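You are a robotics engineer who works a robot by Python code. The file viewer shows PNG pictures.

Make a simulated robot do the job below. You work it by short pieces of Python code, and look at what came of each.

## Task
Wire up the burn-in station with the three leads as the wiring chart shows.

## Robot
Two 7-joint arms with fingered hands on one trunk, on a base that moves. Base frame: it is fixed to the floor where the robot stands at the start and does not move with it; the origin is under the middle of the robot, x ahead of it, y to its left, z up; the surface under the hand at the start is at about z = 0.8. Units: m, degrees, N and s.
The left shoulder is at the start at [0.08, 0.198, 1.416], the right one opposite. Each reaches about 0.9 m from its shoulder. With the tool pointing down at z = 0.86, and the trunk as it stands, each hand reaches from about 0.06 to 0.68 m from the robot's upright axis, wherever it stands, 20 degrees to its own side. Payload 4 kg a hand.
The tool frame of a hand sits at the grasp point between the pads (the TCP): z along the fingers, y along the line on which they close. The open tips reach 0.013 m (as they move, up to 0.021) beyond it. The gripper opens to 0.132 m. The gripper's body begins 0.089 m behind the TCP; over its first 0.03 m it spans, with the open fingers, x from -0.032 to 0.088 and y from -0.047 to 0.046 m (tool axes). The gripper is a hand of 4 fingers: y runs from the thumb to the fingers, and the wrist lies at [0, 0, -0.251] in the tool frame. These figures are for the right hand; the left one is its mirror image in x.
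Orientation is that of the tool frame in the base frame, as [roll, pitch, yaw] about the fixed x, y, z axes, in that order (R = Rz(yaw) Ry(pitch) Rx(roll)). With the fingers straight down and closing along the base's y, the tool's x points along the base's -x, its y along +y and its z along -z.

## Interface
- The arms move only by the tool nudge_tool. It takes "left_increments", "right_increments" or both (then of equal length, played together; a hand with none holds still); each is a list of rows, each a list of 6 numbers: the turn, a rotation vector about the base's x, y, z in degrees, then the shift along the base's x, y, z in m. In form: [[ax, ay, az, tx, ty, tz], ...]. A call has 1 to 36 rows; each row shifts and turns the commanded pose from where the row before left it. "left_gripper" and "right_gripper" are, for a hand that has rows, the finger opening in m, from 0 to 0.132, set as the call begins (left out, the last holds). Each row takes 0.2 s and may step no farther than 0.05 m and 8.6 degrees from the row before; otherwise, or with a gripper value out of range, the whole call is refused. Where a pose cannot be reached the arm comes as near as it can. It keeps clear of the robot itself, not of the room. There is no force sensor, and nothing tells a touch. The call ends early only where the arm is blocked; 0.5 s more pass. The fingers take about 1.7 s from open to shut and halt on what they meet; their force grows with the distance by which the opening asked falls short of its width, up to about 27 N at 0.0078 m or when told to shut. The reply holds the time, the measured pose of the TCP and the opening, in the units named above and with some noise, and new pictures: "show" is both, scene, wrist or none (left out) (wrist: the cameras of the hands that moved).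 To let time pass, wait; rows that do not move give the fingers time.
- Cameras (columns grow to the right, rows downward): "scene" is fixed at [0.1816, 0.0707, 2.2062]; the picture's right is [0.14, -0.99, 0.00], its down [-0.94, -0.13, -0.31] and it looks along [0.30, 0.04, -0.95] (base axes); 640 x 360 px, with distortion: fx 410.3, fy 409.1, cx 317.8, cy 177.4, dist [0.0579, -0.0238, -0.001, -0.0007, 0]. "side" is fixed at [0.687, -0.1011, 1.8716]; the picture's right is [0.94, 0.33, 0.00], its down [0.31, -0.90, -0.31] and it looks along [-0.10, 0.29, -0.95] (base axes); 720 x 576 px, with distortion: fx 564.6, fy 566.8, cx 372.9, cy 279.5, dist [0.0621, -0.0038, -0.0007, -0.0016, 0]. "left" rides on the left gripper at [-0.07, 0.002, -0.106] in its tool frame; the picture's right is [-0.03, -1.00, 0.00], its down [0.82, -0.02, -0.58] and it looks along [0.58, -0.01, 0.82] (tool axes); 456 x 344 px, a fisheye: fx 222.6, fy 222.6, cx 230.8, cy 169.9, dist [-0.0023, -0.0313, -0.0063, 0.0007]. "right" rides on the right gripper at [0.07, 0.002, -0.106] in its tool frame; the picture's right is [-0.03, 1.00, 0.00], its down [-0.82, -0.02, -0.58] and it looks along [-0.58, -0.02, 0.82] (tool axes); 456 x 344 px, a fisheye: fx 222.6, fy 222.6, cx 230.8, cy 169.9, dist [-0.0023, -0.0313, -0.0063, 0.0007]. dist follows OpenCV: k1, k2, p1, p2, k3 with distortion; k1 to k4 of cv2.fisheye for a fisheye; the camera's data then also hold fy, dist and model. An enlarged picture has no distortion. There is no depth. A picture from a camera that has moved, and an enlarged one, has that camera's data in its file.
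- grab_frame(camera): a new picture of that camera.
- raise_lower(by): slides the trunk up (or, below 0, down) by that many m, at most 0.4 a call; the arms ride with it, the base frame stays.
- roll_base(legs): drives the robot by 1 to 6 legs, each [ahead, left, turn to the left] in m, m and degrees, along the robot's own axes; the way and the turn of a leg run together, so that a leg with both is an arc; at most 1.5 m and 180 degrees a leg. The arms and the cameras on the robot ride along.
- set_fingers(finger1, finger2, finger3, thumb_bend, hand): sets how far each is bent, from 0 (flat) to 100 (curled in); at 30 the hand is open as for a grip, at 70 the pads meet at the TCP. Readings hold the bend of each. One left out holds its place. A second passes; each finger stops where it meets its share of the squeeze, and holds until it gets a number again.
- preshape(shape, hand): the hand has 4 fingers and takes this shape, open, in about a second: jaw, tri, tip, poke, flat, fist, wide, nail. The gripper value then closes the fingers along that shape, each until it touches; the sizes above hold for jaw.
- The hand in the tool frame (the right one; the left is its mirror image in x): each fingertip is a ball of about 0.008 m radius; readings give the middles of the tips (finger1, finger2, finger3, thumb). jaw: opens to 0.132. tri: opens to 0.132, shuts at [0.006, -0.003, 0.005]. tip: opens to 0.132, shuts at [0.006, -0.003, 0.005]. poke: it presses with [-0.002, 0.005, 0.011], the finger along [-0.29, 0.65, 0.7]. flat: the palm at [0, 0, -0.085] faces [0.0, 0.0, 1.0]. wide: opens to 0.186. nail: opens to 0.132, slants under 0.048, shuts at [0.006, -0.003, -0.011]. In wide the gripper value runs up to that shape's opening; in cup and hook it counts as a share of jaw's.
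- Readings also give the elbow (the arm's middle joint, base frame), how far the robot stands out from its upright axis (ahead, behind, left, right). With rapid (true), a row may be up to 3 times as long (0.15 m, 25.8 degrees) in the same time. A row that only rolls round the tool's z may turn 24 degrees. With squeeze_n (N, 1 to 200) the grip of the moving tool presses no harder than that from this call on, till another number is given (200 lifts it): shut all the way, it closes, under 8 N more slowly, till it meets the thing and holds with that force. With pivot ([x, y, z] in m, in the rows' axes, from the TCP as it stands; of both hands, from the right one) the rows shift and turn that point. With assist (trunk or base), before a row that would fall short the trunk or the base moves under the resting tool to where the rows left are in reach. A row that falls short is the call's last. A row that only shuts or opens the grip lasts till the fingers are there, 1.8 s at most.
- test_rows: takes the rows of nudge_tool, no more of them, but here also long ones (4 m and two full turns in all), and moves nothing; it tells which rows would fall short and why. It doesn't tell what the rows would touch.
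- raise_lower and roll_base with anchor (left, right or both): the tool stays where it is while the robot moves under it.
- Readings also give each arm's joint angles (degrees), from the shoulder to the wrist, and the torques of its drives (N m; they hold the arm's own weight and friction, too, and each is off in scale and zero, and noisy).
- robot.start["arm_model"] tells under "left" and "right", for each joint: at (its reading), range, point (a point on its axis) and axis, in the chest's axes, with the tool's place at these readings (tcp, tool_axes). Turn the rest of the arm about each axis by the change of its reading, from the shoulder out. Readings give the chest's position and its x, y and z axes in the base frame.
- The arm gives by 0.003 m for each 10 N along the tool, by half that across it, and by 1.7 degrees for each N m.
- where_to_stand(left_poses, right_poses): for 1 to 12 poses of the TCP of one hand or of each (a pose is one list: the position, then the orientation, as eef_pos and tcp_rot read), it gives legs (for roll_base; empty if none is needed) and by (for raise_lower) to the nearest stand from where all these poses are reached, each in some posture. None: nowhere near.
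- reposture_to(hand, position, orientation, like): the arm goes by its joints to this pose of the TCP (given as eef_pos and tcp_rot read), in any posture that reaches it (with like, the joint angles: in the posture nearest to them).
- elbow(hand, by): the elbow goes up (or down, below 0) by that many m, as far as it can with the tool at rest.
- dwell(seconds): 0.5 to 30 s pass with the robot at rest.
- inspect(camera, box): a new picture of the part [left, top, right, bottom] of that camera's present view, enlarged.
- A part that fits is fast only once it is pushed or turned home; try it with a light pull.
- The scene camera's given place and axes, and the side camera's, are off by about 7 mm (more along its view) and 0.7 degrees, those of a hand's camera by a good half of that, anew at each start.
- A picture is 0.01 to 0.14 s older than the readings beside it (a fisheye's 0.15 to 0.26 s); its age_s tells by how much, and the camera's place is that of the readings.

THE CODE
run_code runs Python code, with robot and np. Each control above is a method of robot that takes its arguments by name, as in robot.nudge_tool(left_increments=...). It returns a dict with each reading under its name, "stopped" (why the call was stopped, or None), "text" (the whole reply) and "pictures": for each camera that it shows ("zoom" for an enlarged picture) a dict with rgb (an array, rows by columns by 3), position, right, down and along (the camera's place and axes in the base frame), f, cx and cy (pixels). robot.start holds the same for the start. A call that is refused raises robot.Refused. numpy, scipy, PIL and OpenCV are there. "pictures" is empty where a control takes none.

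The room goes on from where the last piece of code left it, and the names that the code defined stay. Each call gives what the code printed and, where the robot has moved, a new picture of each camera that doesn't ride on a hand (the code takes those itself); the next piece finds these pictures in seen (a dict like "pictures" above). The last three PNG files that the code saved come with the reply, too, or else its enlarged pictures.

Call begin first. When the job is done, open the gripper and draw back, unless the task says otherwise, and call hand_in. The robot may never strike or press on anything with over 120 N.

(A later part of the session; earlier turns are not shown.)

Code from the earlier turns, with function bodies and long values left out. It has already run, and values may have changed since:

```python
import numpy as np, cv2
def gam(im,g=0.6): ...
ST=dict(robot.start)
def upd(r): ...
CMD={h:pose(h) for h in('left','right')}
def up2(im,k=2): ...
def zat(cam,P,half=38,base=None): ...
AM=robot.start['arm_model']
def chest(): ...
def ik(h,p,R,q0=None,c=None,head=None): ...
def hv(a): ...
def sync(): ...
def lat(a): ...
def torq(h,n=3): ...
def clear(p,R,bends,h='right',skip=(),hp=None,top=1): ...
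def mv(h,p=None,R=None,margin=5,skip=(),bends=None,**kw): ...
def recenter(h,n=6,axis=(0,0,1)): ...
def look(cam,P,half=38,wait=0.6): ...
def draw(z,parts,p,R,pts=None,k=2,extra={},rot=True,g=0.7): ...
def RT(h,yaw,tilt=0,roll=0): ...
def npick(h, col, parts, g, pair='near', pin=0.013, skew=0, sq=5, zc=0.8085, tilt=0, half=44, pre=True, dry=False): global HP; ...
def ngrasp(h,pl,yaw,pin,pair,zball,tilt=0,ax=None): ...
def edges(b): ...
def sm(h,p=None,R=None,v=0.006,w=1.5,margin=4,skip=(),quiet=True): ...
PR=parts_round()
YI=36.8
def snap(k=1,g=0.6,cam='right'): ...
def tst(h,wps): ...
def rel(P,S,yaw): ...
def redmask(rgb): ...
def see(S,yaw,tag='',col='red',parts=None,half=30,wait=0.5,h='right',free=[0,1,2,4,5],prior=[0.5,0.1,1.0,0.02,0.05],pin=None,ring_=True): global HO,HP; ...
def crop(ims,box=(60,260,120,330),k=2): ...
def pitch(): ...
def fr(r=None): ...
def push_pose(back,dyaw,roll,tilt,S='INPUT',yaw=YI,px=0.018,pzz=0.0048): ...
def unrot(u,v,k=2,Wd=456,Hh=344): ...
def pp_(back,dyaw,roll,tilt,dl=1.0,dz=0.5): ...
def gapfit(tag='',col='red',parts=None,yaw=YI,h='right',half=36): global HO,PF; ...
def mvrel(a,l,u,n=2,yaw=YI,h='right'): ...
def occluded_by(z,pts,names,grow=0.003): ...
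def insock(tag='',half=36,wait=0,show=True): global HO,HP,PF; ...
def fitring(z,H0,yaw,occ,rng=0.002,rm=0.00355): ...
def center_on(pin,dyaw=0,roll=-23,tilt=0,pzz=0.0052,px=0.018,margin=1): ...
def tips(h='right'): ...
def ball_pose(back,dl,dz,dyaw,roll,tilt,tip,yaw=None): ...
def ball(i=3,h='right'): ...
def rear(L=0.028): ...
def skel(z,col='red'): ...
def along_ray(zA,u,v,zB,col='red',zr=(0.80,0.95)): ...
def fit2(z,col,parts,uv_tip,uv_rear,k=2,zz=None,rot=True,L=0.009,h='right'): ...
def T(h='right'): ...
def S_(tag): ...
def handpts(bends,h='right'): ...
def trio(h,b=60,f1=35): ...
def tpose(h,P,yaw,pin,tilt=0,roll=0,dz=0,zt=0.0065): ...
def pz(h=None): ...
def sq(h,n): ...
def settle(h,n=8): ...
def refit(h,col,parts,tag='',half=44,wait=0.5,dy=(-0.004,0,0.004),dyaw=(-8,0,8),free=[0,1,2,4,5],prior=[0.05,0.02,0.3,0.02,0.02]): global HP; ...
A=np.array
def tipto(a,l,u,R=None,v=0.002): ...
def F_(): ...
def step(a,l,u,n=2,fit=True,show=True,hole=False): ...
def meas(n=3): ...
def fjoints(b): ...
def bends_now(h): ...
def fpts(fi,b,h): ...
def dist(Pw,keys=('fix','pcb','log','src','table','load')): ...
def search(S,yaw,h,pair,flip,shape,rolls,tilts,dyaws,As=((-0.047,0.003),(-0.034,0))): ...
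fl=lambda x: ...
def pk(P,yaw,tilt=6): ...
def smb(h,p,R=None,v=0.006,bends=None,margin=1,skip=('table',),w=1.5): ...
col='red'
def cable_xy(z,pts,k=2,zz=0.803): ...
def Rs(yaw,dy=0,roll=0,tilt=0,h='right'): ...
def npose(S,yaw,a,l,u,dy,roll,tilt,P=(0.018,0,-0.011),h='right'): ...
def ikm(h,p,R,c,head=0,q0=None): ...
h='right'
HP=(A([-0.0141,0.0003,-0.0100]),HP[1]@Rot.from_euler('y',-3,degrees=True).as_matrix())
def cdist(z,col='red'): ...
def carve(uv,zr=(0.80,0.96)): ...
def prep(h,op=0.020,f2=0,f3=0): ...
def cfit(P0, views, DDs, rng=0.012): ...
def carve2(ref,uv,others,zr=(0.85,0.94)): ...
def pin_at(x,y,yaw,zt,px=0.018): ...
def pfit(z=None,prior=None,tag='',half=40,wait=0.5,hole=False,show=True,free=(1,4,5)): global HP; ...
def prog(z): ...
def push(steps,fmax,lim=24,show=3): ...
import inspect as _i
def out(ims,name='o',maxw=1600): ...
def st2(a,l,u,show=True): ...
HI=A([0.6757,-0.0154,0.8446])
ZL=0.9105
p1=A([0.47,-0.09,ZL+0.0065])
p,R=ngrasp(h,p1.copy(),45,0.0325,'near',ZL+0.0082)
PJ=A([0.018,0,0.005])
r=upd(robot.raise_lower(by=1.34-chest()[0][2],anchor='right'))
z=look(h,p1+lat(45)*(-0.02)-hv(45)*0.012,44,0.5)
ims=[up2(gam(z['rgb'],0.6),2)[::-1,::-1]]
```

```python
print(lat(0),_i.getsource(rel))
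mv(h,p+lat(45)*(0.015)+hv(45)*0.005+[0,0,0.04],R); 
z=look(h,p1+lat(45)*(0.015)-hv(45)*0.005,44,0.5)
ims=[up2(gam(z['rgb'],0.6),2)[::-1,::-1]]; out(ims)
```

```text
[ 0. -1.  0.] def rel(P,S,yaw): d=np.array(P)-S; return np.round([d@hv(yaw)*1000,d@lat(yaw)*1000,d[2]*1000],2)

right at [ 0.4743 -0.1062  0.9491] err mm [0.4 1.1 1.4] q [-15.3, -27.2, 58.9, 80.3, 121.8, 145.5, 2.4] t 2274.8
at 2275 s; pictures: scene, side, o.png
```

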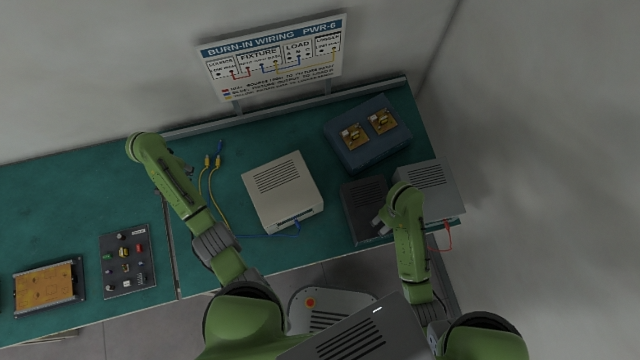

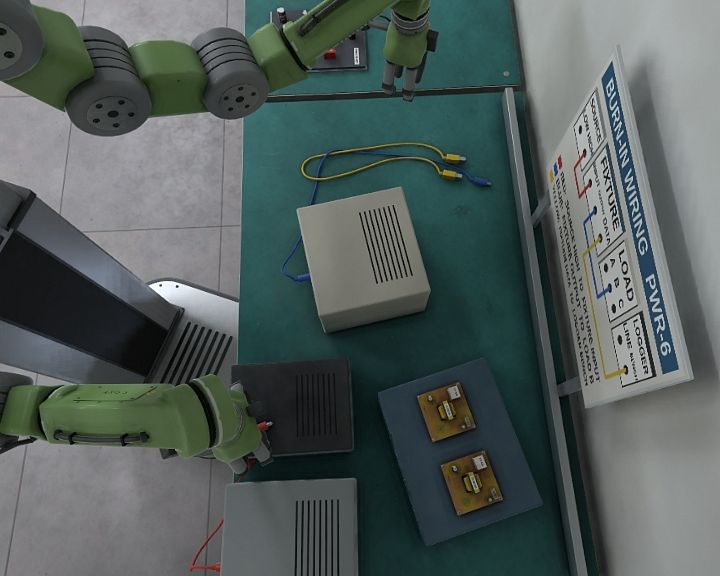

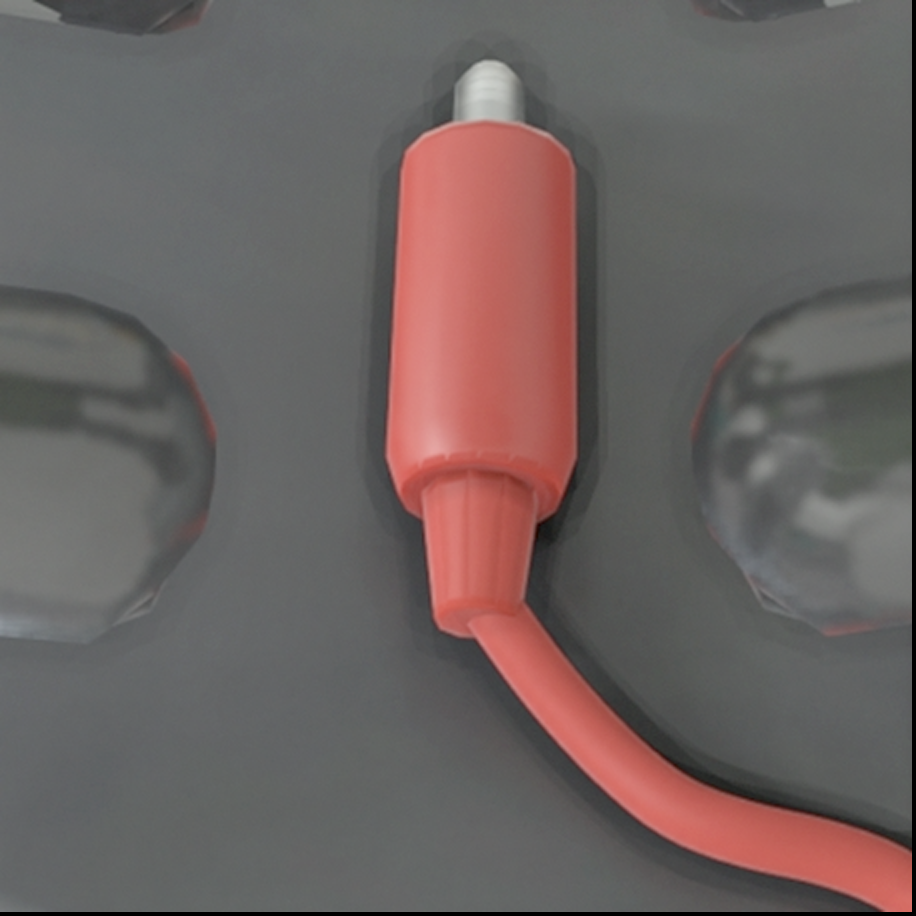

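```python
ims=[]
g=fit2(z,col,PR,(489,70),(478,600),zz=ZL+0.0065)
print(T(h))
zf,fa=npick(h,col,PR,g,'near',0.0325,zc=ZL+0.0082,dry=True)
ims.append(draw(zf,PR,fa['p'],fa['R'],fa['pts'],k=1)); ims.append(snap(1)); out(ims)
```

```text
[ 0.4955 -0.0902  0.917 ] 42.0 443 0.13
[[19.1, 19.1, -11.1], [-17.9, 19.2, -10.8], [-17.9, -18.9, -11.7], [19.0, -19.1, -10.1]]
  in tool: front mm [-14.69   0.17  10.7 ] axis [-1.    -0.006 -0.   ] pitch(up+) 0.0 n 527 rms 0.09
  in tool: front mm [-14.69  -0.11  -3.3 ] axis [-1.     0.002  0.   ] pitch(up+) -0.0 n 573 rms 0.09
1.5 [-0.1 -0.1  0.4] meas z 0.9078 plug in tool [-14.83   0.54  -7.81] tips z [-0.0111 -0.0108 -0.0117 -0.0101]
0.3 [-0.1  0.2  0.4] meas z 0.9081 plug in tool [-14.97   0.03  -9.14] tips z [-0.0111 -0.0108 -0.0117 -0.0101]
-0.9 [-0.1 -0.  -0.2] meas z 0.9079 plug in tool [-14.87   0.27  -9.52] tips z [-0.0111 -0.0108 -0.0117 -0.0101]
-2.1 [-1.6 -1.  -1.4] meas z 0.9073 plug in tool [-14.8   -0.07 -10.1 ] tips z [-0.0111 -0.0108 -0.0117 -0.0107]
-3.3 [-1.8 -1.3 -2.5] meas z 0.9075 plug in tool [-14.81  -0.31  -9.89] tips z [-0.0112 -0.0108 -0.0112 -0.0109]
at 2285 s; pictures: scene, side, o.png
```

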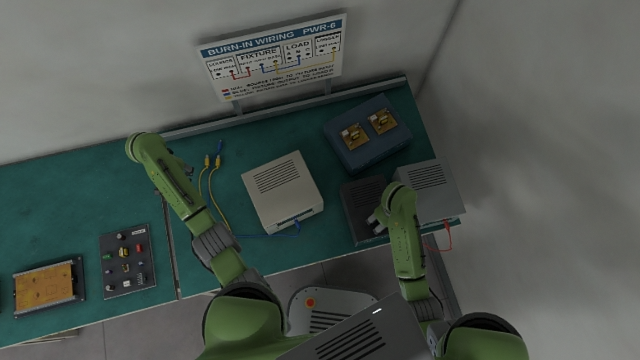

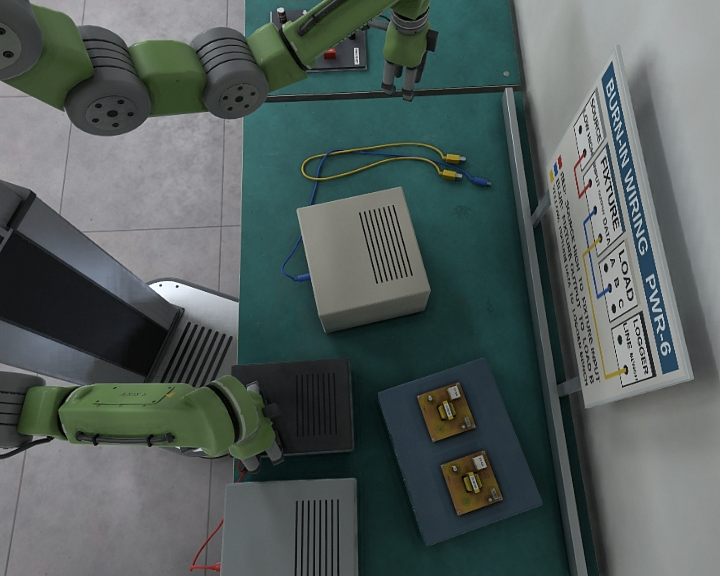

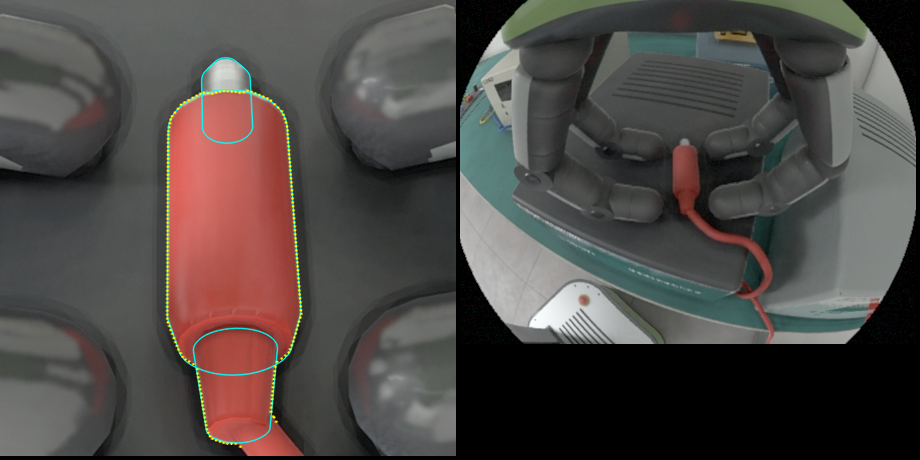

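```python
ims=[]
upd(robot.nudge_tool(right_increments=[[0]*6],right_gripper=0.0,squeeze_n=6)); print(settle(h))
sm(h,CMD[h][0]+[0,0,0.012],v=0.003,margin=-5); print(settle(h))
z,f=refit(h,col,PR,'lifted',dy=(0,),dyaw=(0,))
ims.append(snap(1)); out(ims)
```

```text
[[18.2, 8.8, -11.6], [-17.4, 9.3, -12.4], [-17.9, -8.9, -12.1], [17.6, -11.3, -12.2]]
[[18.1, 9.1, -11.3], [-17.4, 9.3, -12.4], [-17.9, -8.9, -12.1], [17.6, -11.3, -12.2]]
lifted  in tool: front mm [-14.84  -0.02 -10.  ] axis [-1.     0.029  0.009] pitch(up+) -0.5 n 172 rms 0.01
     pz (np.float64(-9.98), np.float64(-3.2)) tips [[-17.4, 9.3, -12.4], [-17.9, -8.9, -12.1]]
at 2291 s; pictures: scene, side, o.png
```

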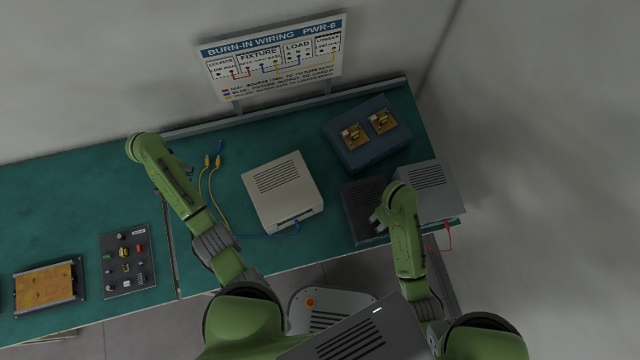

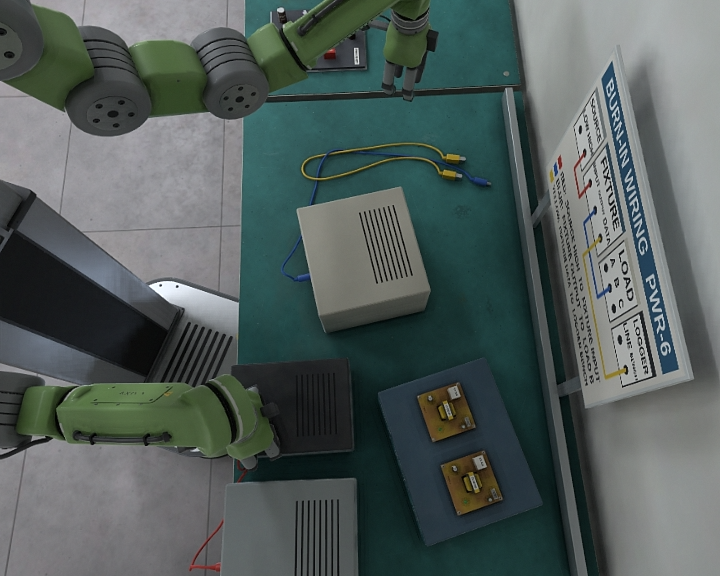

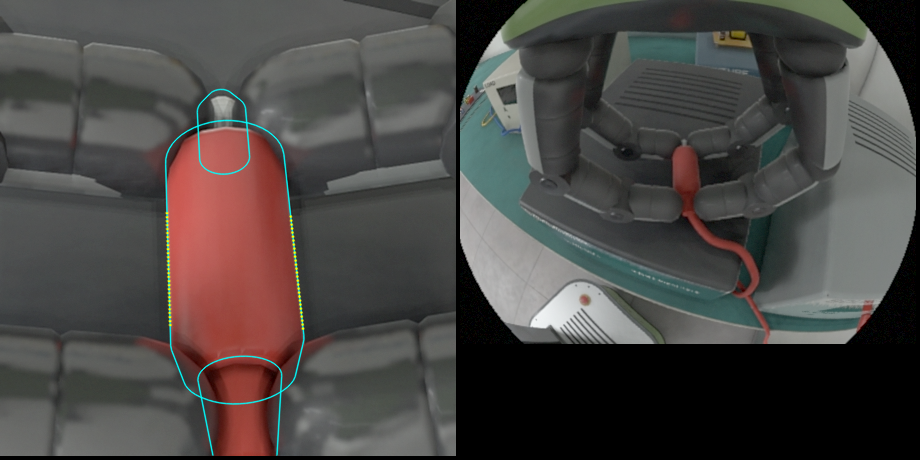

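```python
ims=[]
t0=torq(h,1)
sm(h,CMD[h][0]+[0,0,0.04],v=0.006); ims.append(snap(1))
sm(h,CMD[h][0]+A([0.07,0.0,0.0]),RT(h,37),v=0.008); ims.append(snap(1))
ims.append(gam(zat('side',A([0.47,-0.17,0.87]),100)['rgb'],0.7)); print(T(h))
out(ims,maxw=1900)
```

```text
[[18.1, 9.1, -11.3], [-17.9, 7.6, -11.5], [-17.9, -8.9, -12.1], [17.6, -11.3, -12.2]]
at 2298 s; pictures: scene, side, o.png
```

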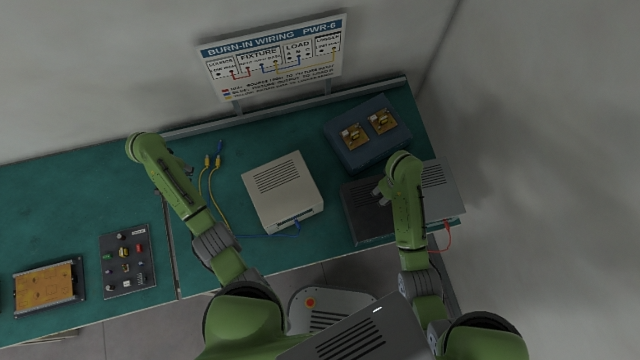

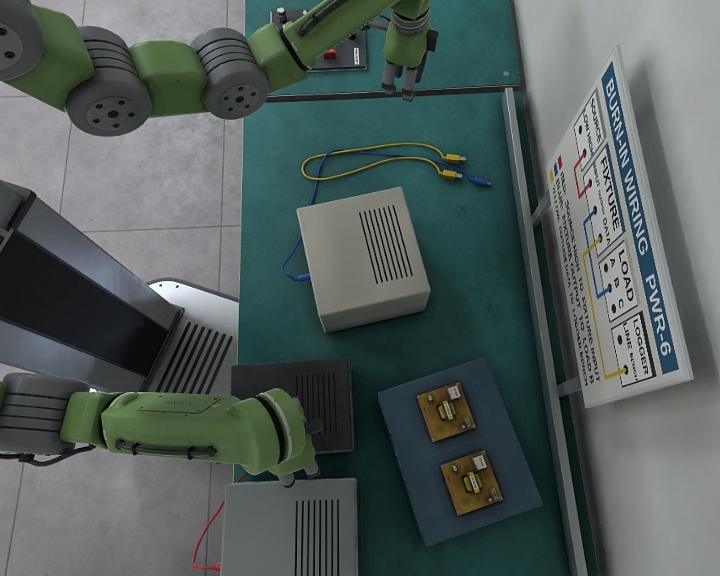

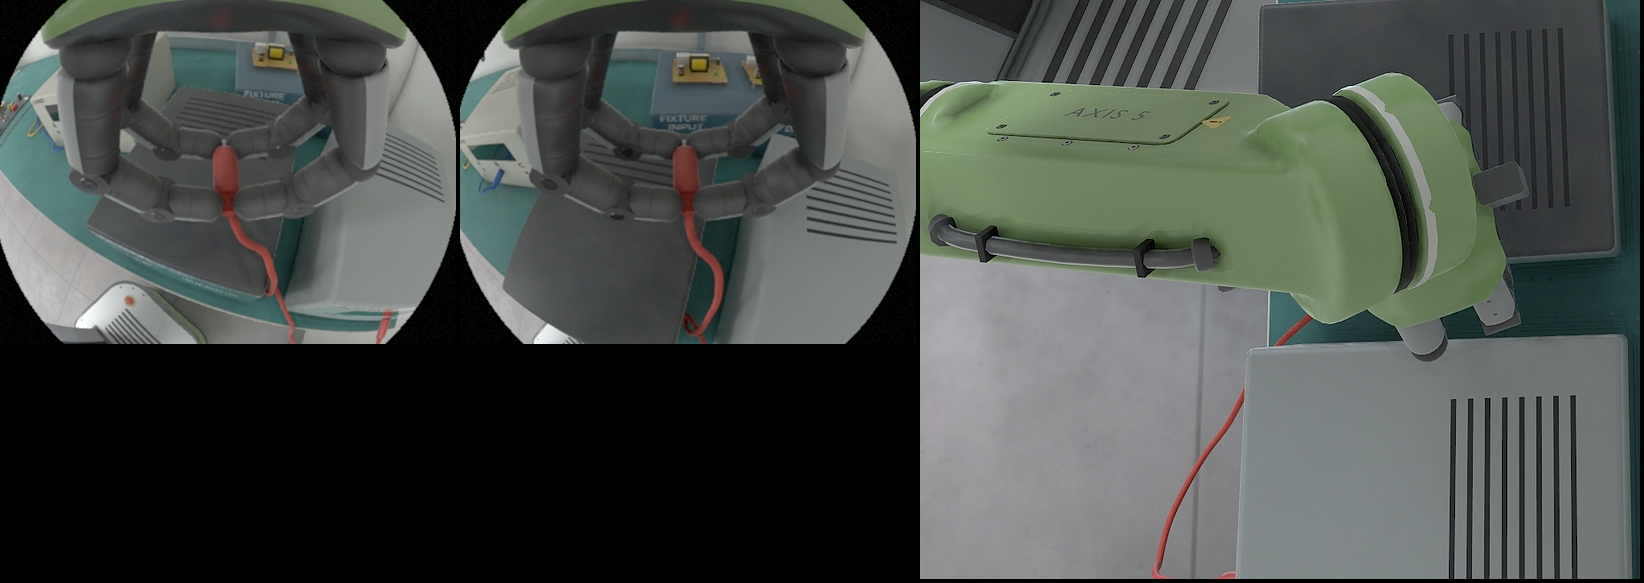

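```python
ims=[]
ZF=0.886
pT=HI+hv(YI)*0.009+lat(YI)*0.004; pT[2]=0.945
q0=CMD[h][0].copy()
sm(h,(q0+pT)/2+[0,-0.015,0],RT(h,YI),v=0.008); ims.append(snap(1)); print(T(h))
sm(h,pT,RT(h,YI),v=0.006); ims.append(snap(1)); print(T(h))
ims.append(gam(zat('side',A([0.54,-0.12,0.87]),120)['rgb'],0.7))
out(ims,maxw=1900)
```

```text
[[18.1, 9.1, -11.3], [-17.9, 7.6, -11.5], [-17.9, -8.9, -12.1], [17.6, -11.3, -12.2]]
[[18.1, 9.1, -11.3], [-17.9, 7.6, -11.5], [-17.9, -8.9, -12.1], [17.6, -11.3, -12.2]]
at 2306 s; pictures: scene, side, o.png
```

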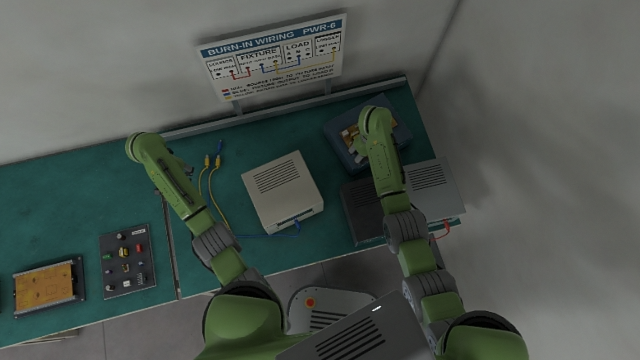

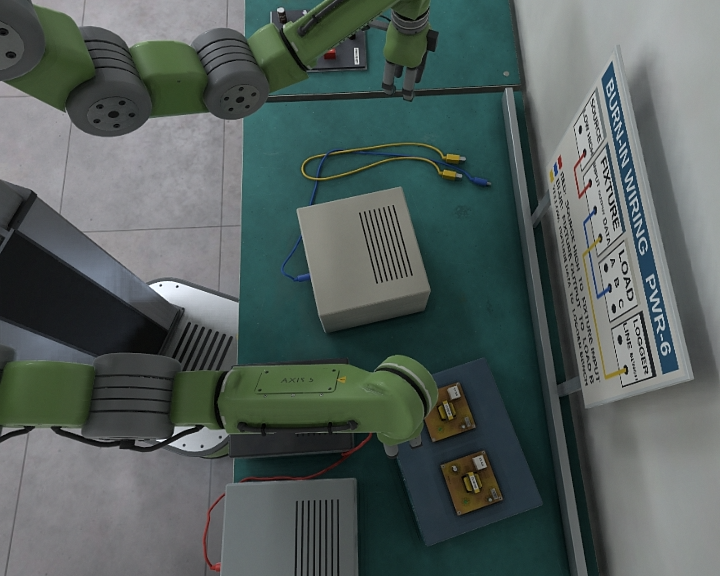

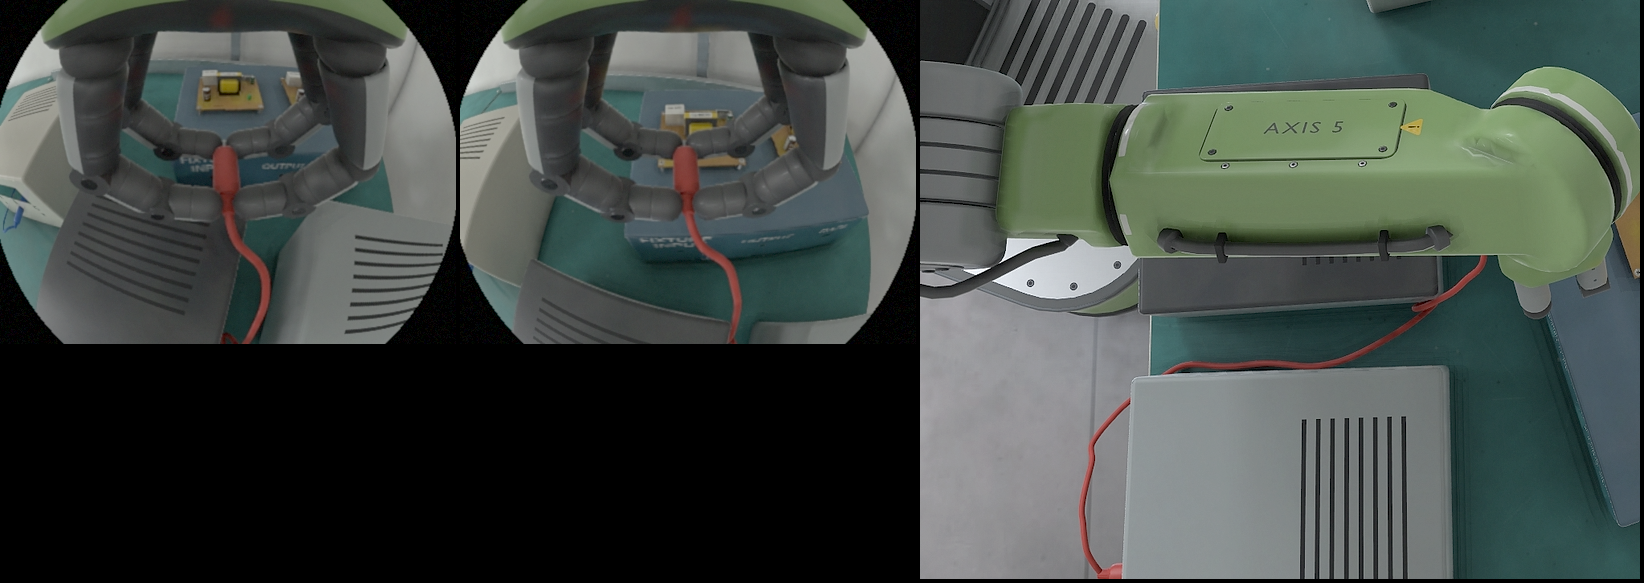

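```python
ims=[]
pT[2]=ZF+0.0065-0.010+0.006
sm(h,pT,v=0.006,margin=2); recenter(h,4); ims.append(snap(1)); print(T(h))
z=look(h,pT+[0,0,0.005]-hv(YI)*0.01,60,0.5)
E=[A([*(HI+lat(YI)*s)[:2],ZF]) for s in (-0.02,0.02)]
ims.append(draw(z,PR,CMD[h][0]+CMD[h][1]@HP[0],CMD[h][1]@HP[1],None,k=1,extra={'e0':E[0],'e1':E[1]},g=0.6))
ims.append(gam(zat('side',A([0.6,-0.08,0.87]),70)['rgb'],0.7))
out(ims,maxw=1900)
```

```text
recenter [-0.1  0.5  0.9] [ 0.07 -0.23 -0.38] sd [0.2 0.5 0.7]
[[17.9, 9.7, -11.3], [-17.9, 7.6, -11.5], [-17.9, -8.9, -12.1], [17.6, -11.3, -12.2]]
at 2313 s; pictures: scene, side, o.png
```

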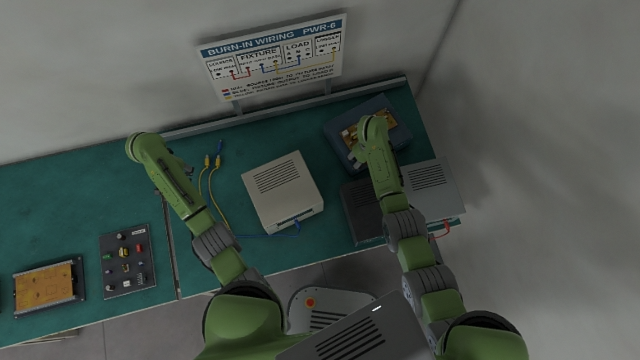

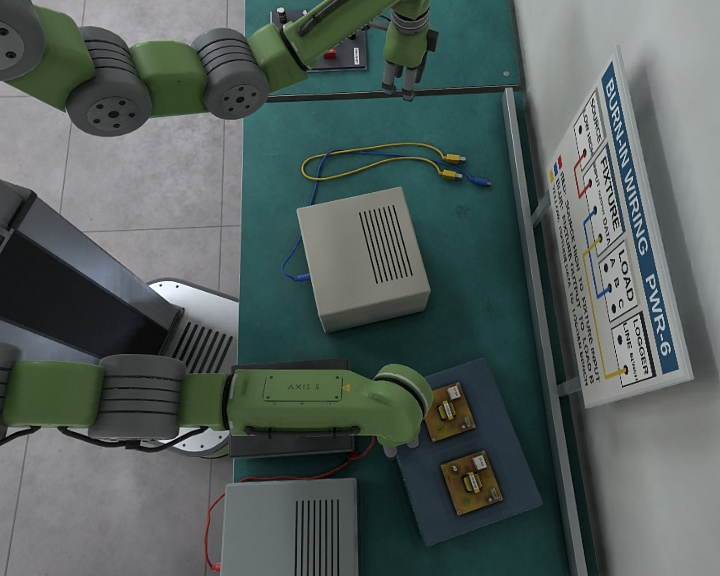

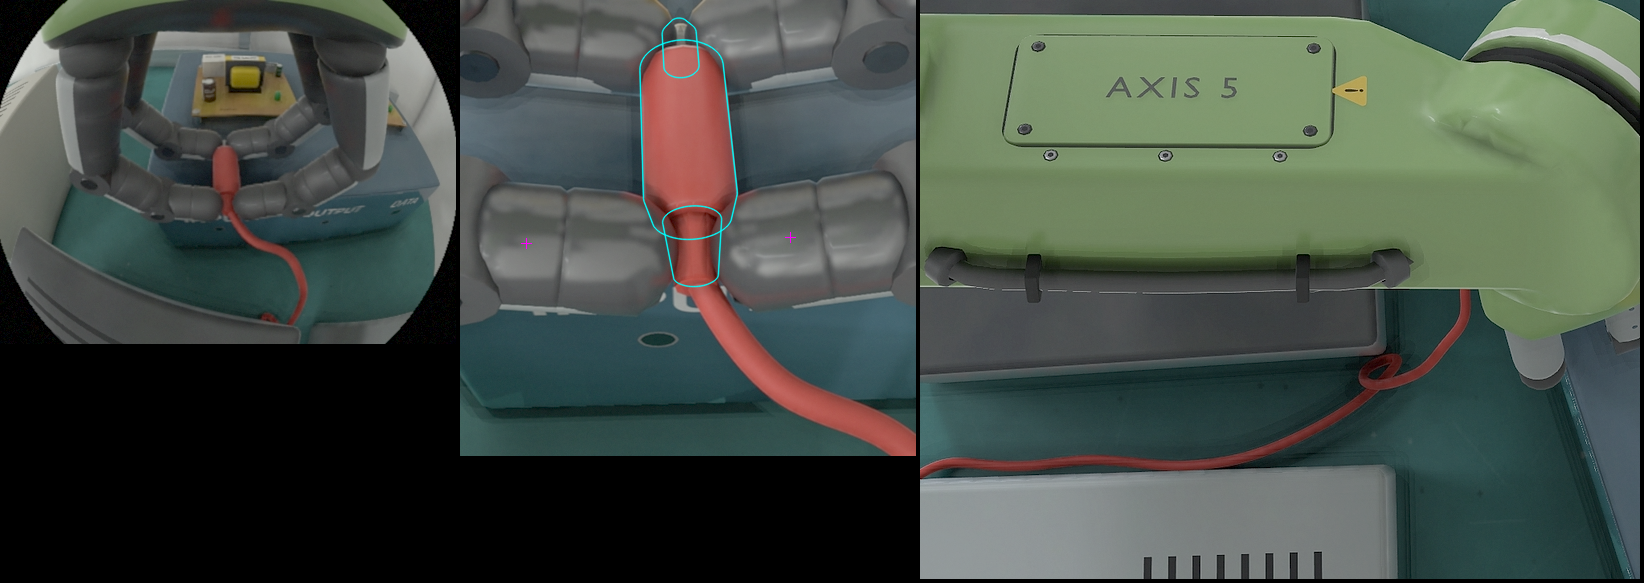

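```python
L='left'
upd(robot.preshape(shape='nail',hand=L)); upd(robot.nudge_tool(left_increments=[[0]*6],left_gripper=0.0,squeeze_n=6)); print(settle(L))
print([k for k in ST if 'left' in k])
def bn(h): return [v for k,v in ST.items() if k.startswith(h) and 'bend' in k]
print(bn(L))
r=upd(robot.set_fingers(finger2=0,finger3=0,hand=L)); print(T(L),bn(L))
for i in range(5): upd(robot.dwell(seconds=1)); print(T(L),bn(L))
upd(robot.nudge_tool(left_increments=[[0,0,0,0,0,0.005],[0,0,0,0,0,-0.005]])); print('nudge',T(L),bn(L))
upd(robot.dwell(seconds=10)); print(T(L),bn(L))
print(T(h))
```

```text
[[-17.9, 3.2, -9.8], [18.0, 5.8, -10.4], [17.6, -5.9, -9.3], [-17.6, -8.4, -11.2]]
['left_eef_pos', 'left_tcp_rot', 'left_grip_width', 'left_shape', 'left_bend', 'left_fingertips', 'left_joint angles', 'left_joint torques', 'left_elbow', 'trunk travel left (down, up)', "left joints allow a turn about the tool's z of", 'stopped in row 17 (left hand)']
[[76.0, 75.0, 75.0, 86.0]]
[[-17.9, 3.2, -9.8], [17.8, 16.4, -3.8], [18.4, -16.7, -3.8], [-17.6, -8.4, -11.2]] [[76.0, 68.0, 68.0, 85.0]]
[[-17.9, 3.2, -9.8], [17.7, 28.1, -0.4], [18.8, -28.4, -0.8], [-17.6, -8.4, -11.2]] [[76.0, 59.0, 59.0, 61.0]]
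[[-17.9, 3.2, -9.8], [17.7, 42.0, 1.2], [18.1, -42.3, 1.0], [-17.6, -8.4, -11.2]] [[76.0, 50.0, 50.0, 62.0]]
[[-17.9, 3.2, -9.8], [18.3, 57.2, -0.3], [18.1, -57.6, -0.5], [-18.0, -8.6, -9.9]] [[76.0, 41.0, 41.0, 64.0]]
[[-17.9, 3.2, -9.8], [17.5, 65.4, -1.1], [18.2, -63.9, -0.8], [-18.0, -8.1, -11.4]] [[76.0, 35.0, 36.0, 85.0]]
[[-17.9, 3.2, -9.8], [17.8, 69.5, -0.8], [17.7, -66.7, -0.4], [-18.0, -8.1, -11.4]] [[76.0, 33.0, 35.0, 88.0]]
nudge [[-17.9, 3.2, -9.8], [17.4, 75.3, -0.6], [17.8, -69.2, -1.3], [-17.5, -7.7, -10.6]] [[76.0, 29.0, 33.0, 91.0]]
[[-18.5, 5.0, -9.5], [17.6, 102.8, -13.0], [18.4, -102.8, -13.0], [-17.5, -7.7, -10.6]] [[76.0, 0.0, 1.0, 59.0]]
[[17.9, 9.7, -11.3], [-17.9, 7.6, -11.5], [-17.9, -8.9, -12.1], [17.6, -11.3, -12.2]]
at 2339 s; pictures: scene, side
```

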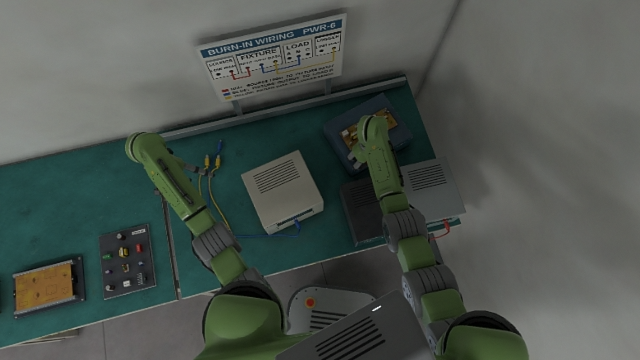

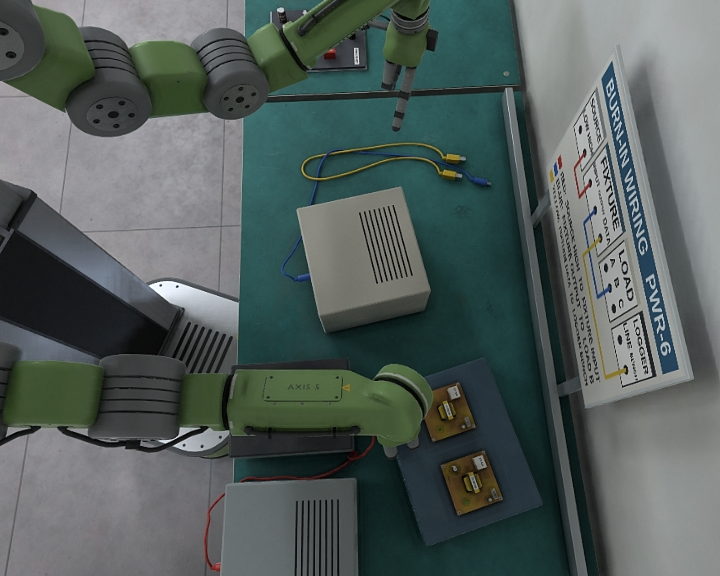

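```python
ims=[]
upd(robot.preshape(shape='nail',hand='left')); upd(robot.nudge_tool(left_increments=[[0]*6],left_gripper=0.02))
q=CMD[h][0].copy(); q[2]=0.928
sm(h,q,v=0.006,margin=2)
pS=A([0.567,-0.006,0.9265])-hv(YI)*0.0148
sm(h,pS,v=0.006,margin=4); print(T(h))
print(clear(pS,CMD[h][1],[('n',0.01),45,45,('n',0.01)],h,top=2),clear(pS,CMD[h][1],[('n',0.01),15,15,('n',0.01)],h,top=2),clear(pS,CMD[h][1],[('n',0.01),0,0,('n',0.01)],h,top=2))
ims.append(snap(1)); z=look(h,pS+[0,0,0.01],50,0.5); ims.append(gam(z['rgb'],0.6)[::-1,::-1])
out(ims)
```

```text
[[17.7, 10.1, -11.1], [-17.9, 7.6, -11.5], [-17.9, -8.9, -12.1], [17.6, -11.3, -12.2]]
[(4.3, 'log', 'f2.2'), (62.9, 'load', 'f2.1')] [(11.3, 'log', 'f3.2'), (31.0, 'load', 'f2.2')] [(20.3, 'log', 'f1.2'), (22.4, 'load', 'f2.2')]
at 2351 s; pictures: scene, side, o.png
```

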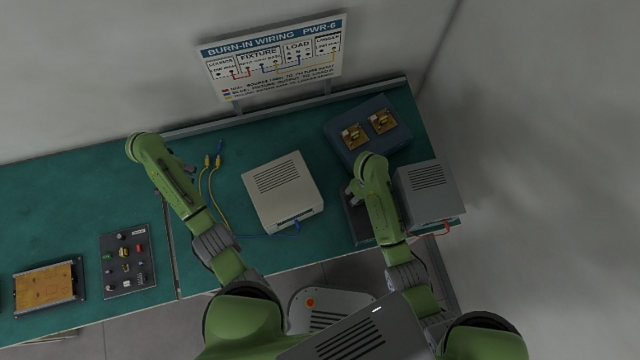

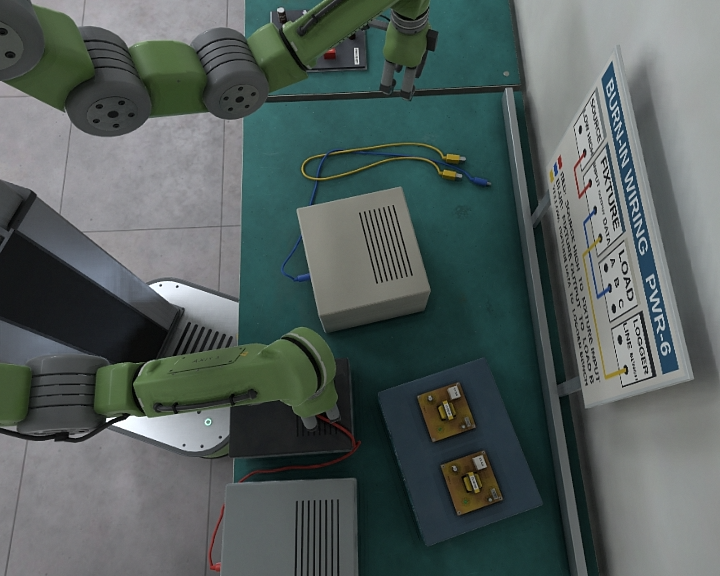

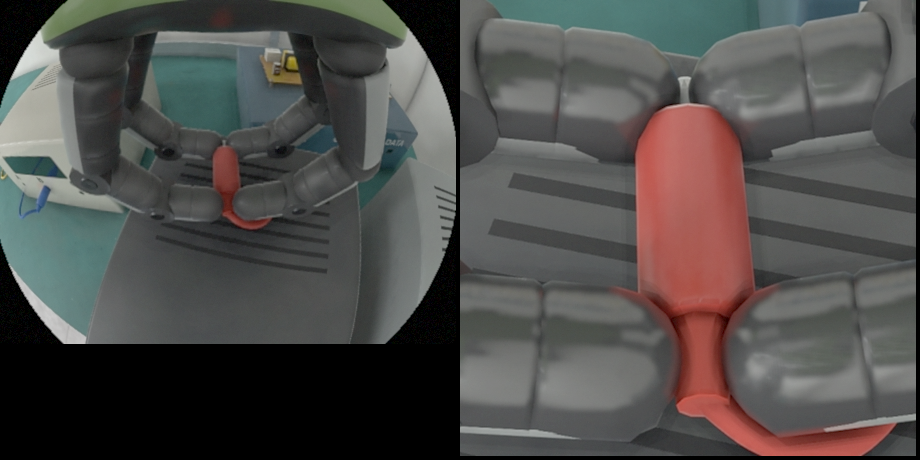

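```python
ims=[]
r=upd(robot.set_fingers(finger2=0,finger3=0,hand=h)); print(T(h),bn(h))
for i in range(4):
    z=look(h,pS+[0,0,0.01],50,0); ims.append(gam(z['rgb'],0.6)[::-1,::-1])
    upd(robot.dwell(seconds=[1,3,5,5][i])); print(T(h),bn(h))
ims.append(snap(1))
z,f=refit(h,col,PR,'spread',half=50)
out(ims,maxw=1400)
```

```text
[[18.1, 7.4, -11.7], [-17.7, 19.7, -6.1], [-18.1, -21.5, -5.4], [17.6, -11.3, -12.2]] [[74.0, 66.0, 66.0, 58.0]]
[[18.1, 7.4, -11.7], [-18.8, 22.8, -5.0], [-18.1, -23.8, -4.8], [18.1, -11.5, -11.0]] [[74.0, 64.0, 63.0, 59.0]]
[[18.1, 7.4, -11.7], [-18.8, 22.8, -5.0], [-18.1, -23.8, -4.8], [18.1, -11.5, -11.0]] [[74.0, 64.0, 63.0, 59.0]]
[[18.1, 7.4, -11.7], [-18.8, 22.8, -5.0], [-18.1, -23.8, -4.8], [18.1, -11.5, -11.0]] [[74.0, 64.0, 63.0, 59.0]]
[[18.1, 7.4, -11.7], [-18.8, 22.8, -5.0], [-18.1, -23.8, -4.8], [18.1, -11.5, -11.0]] [[74.0, 64.0, 63.0, 59.0]]
spread  in tool: front mm [-13.93  -1.03  -8.67] axis [-0.999  0.003  0.041] pitch(up+) -2.3 n 295 rms 0.06
     pz (np.float64(-8.51), np.float64(-4.1)) tips [[-18.8, 22.8, -5.0], [-18.1, -23.8, -4.8]]
at 2367 s; pictures: scene, side, o.png
```

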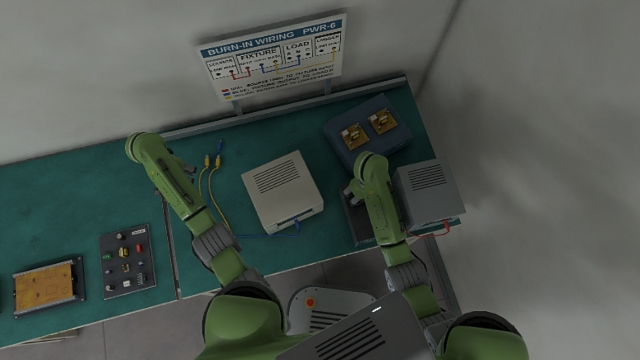

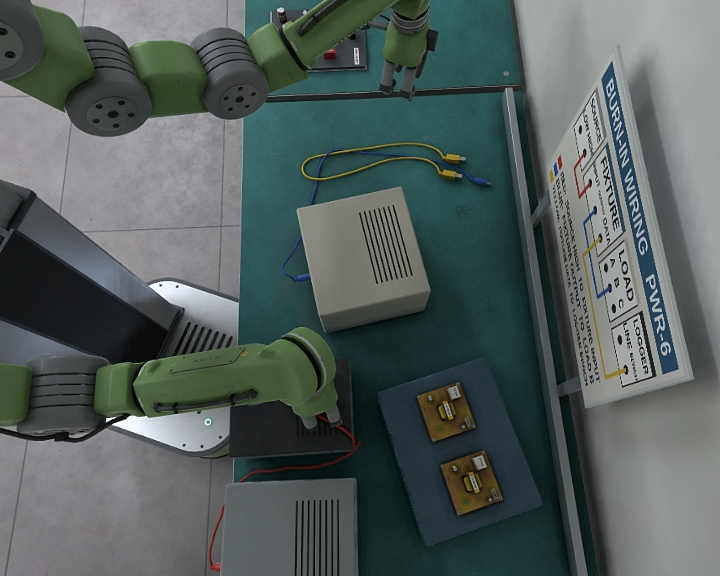

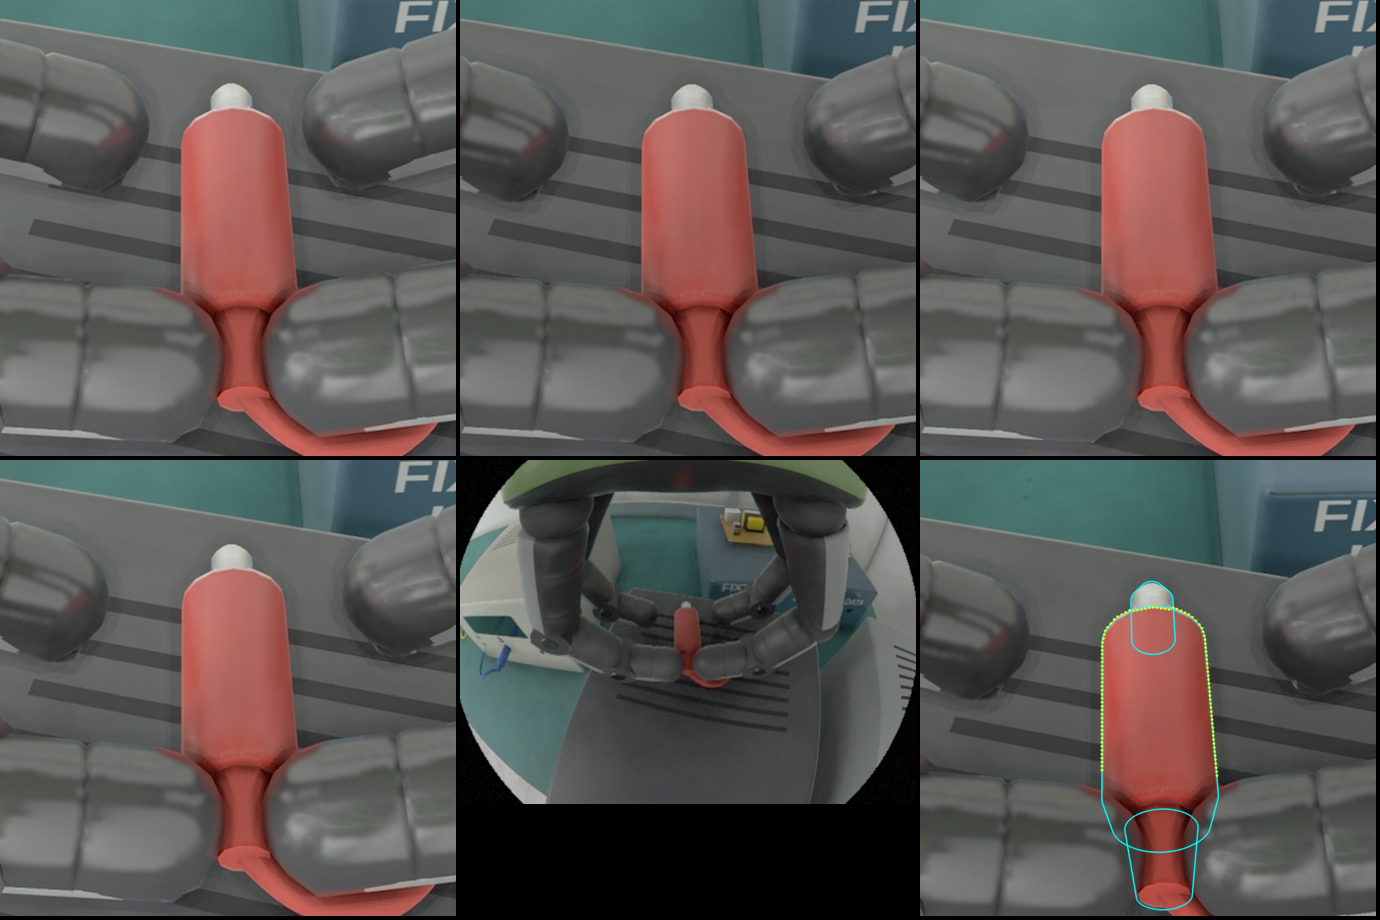

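```python
ims=[]
r=upd(robot.set_fingers(finger2=0,hand=h)); print(T(h),bn(h))
for i in range(3):
    upd(robot.dwell(seconds=[1,3,5][i])); print(T(h),bn(h))
ims.append(snap(1))
z,f=refit(h,col,PR,'spread',half=50,dy=(0,),dyaw=(0,))
out(ims,maxw=1400)
```

```text
[[18.1, 7.4, -11.7], [-18.1, 33.0, -2.0], [-17.8, -36.4, -1.4], [18.1, -11.5, -11.0]] [[74.0, 56.0, 54.0, 59.0]]
[[18.1, 7.4, -11.7], [-18.8, 36.4, -0.9], [-18.1, -39.8, -1.0], [18.1, -11.5, -11.0]] [[75.0, 54.0, 52.0, 60.0]]
[[18.1, 7.4, -11.7], [-18.8, 36.4, -0.9], [-18.1, -39.8, -1.0], [18.1, -11.5, -11.0]] [[75.0, 54.0, 52.0, 60.0]]
[[18.1, 7.4, -11.7], [-18.8, 36.4, -0.9], [-18.1, -39.8, -1.0], [18.1, -11.5, -11.0]] [[75.0, 54.0, 52.0, 60.0]]
spread  in tool: front mm [-13.9   -1.05  -8.69] axis [-0.999  0.004  0.042] pitch(up+) -2.4 n 293 rms 0.06
     pz (np.float64(-8.52), np.float64(-4.1)) tips [[-18.8, 36.4, -0.9], [-18.1, -39.8, -1.0]]
at 2378 s; pictures: scene, side, o.png
```

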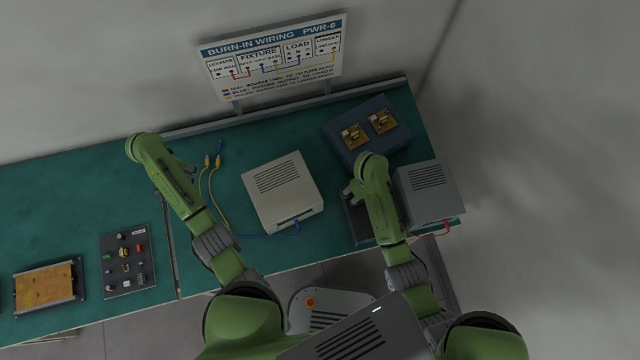

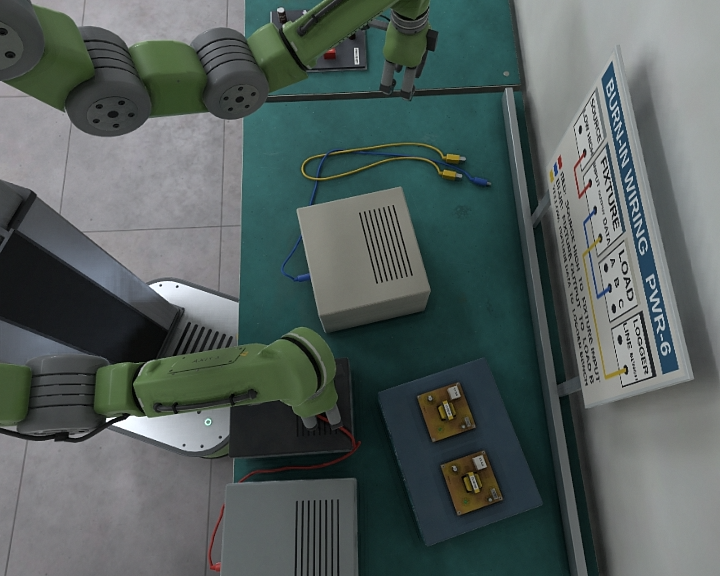

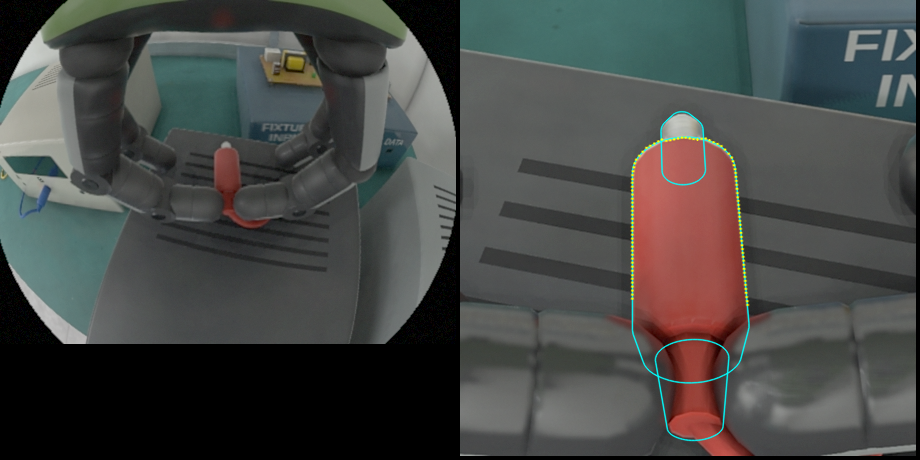

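```python
ims=[]
T0=A(T(h))[::3]
for i in range(8):
    r=upd(robot.set_fingers(finger2=0,hand=h)); upd(robot.dwell(seconds=0.5)); print(T(h),bn(h))
    z,f=refit(h,col,PR,'s%d'%i,half=50,dy=(0,),dyaw=(0,),wait=0)
    if np.abs(A(T(h))[::3]-T0).max()>2.6 or max(bn(h)[0][1:3])<=2: break
ims=ims[-3:]; ims.append(snap(1))
out(ims,maxw=1900)
```

```text
[[18.1, 7.4, -11.7], [-18.0, 51.1, 0.0], [-17.8, -55.9, -1.1], [18.1, -11.5, -11.0]] [[75.0, 45.0, 42.0, 60.0]]
s0  in tool: front mm [-13.94  -1.    -8.52] axis [-0.999  0.005  0.046] pitch(up+) -2.6 n 293 rms 0.06
     pz (np.float64(-8.33), np.float64(-4.1)) tips [[-18.0, 51.1, 0.0], [-17.8, -55.9, -1.1]]
[[18.1, 7.4, -11.7], [-17.9, 61.5, -0.4], [-18.9, -66.8, -3.0], [18.0, -11.3, -12.3]] [[74.0, 38.0, 34.0, 91.0]]
s1  in tool: front mm [-14.08  -0.85  -8.41] axis [-0.999  0.003  0.036] pitch(up+) -2.0 n 294 rms 0.06
     pz (np.float64(-8.27), np.float64(-3.9)) tips [[-17.9, 61.5, -0.4], [-18.9, -66.8, -3.0]]
[[18.1, 7.4, -11.7], [-17.6, 70.5, -1.0], [-18.1, -72.6, -2.0], [18.0, -9.8, -12.4]] [[74.0, 33.0, 31.0, 97.0]]
s2  in tool: front mm [-14.19  -0.7   -8.19] axis [-1.     0.006  0.027] pitch(up+) -1.5 n 288 rms 0.06
     pz (np.float64(-8.09), np.float64(-3.8)) tips [[-17.6, 70.5, -1.0], [-18.1, -72.6, -2.0]]
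[[18.1, 7.4, -11.7], [-17.7, 74.3, -1.2], [-18.0, -78.9, -2.6], [18.0, -9.8, -12.4]] [[74.0, 30.0, 27.0, 99.0]]
s3  in tool: front mm [-14.42  -0.71  -6.66] axis [-0.999  0.004  0.043] pitch(up+) -2.5 n 280 rms 0.06
     pz (np.float64(-6.5), np.float64(-3.6)) tips [[-17.7, 74.3, -1.2], [-18.0, -78.9, -2.6]]
[[18.1, 7.4, -11.7], [-17.9, 76.7, -1.0], [-17.7, -79.4, -2.9], [18.0, -9.8, -12.4]] [[74.0, 28.0, 26.0, 97.0]]
s4  in tool: front mm [-14.55  -0.74  -6.26] axis [-0.999  0.002  0.045] pitch(up+) -2.6 n 278 rms 0.06
     pz (np.float64(-6.11), np.float64(-3.5)) tips [[-17.9, 76.7, -1.0], [-17.7, -79.4, -2.9]]
[[18.1, 7.4, -11.7], [-17.6, 83.1, -3.0], [-17.7, -79.4, -2.9], [18.0, -9.8, -12.4]] [[74.0, 22.0, 26.0, 95.0]]
s5  in tool: front mm [-14.55  -0.75  -6.16] axis [-0.999  0.001  0.048] pitch(up+) -2.7 n 277 rms 0.06
     pz (np.float64(-5.99), np.float64(-3.5)) tips [[-17.6, 83.1, -3.0], [-17.7, -79.4, -2.9]]
[[18.1, 7.4, -11.7], [-18.3, 89.9, -4.8], [-17.7, -79.4, -2.9], [18.0, -9.8, -12.4]] [[74.0, 15.0, 26.0, 93.0]]
s6  in tool: front mm [-14.52  -0.76  -6.08] axis [-0.999  0.001  0.051] pitch(up+) -2.9 n 276 rms 0.06
     pz (np.float64(-5.91), np.float64(-3.5)) tips [[-18.3, 89.9, -4.8], [-17.7, -79.4, -2.9]]
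[[18.1, 7.4, -11.7], [-18.3, 98.7, -10.1], [-17.7, -79.4, -2.9], [18.0, -9.8, -12.4]] [[74.0, 5.0, 26.0, 91.0]]
s7  in tool: front mm [-14.5   -0.76  -6.03] axis [-0.999  0.001  0.05 ] pitch(up+) -2.8 n 274 rms 0.06
     pz (np.float64(-5.85), np.float64(-3.5)) tips [[-18.3, 98.7, -10.1], [-17.7, -79.4, -2.9]]
at 2390 s; pictures: scene, side, o.png
```

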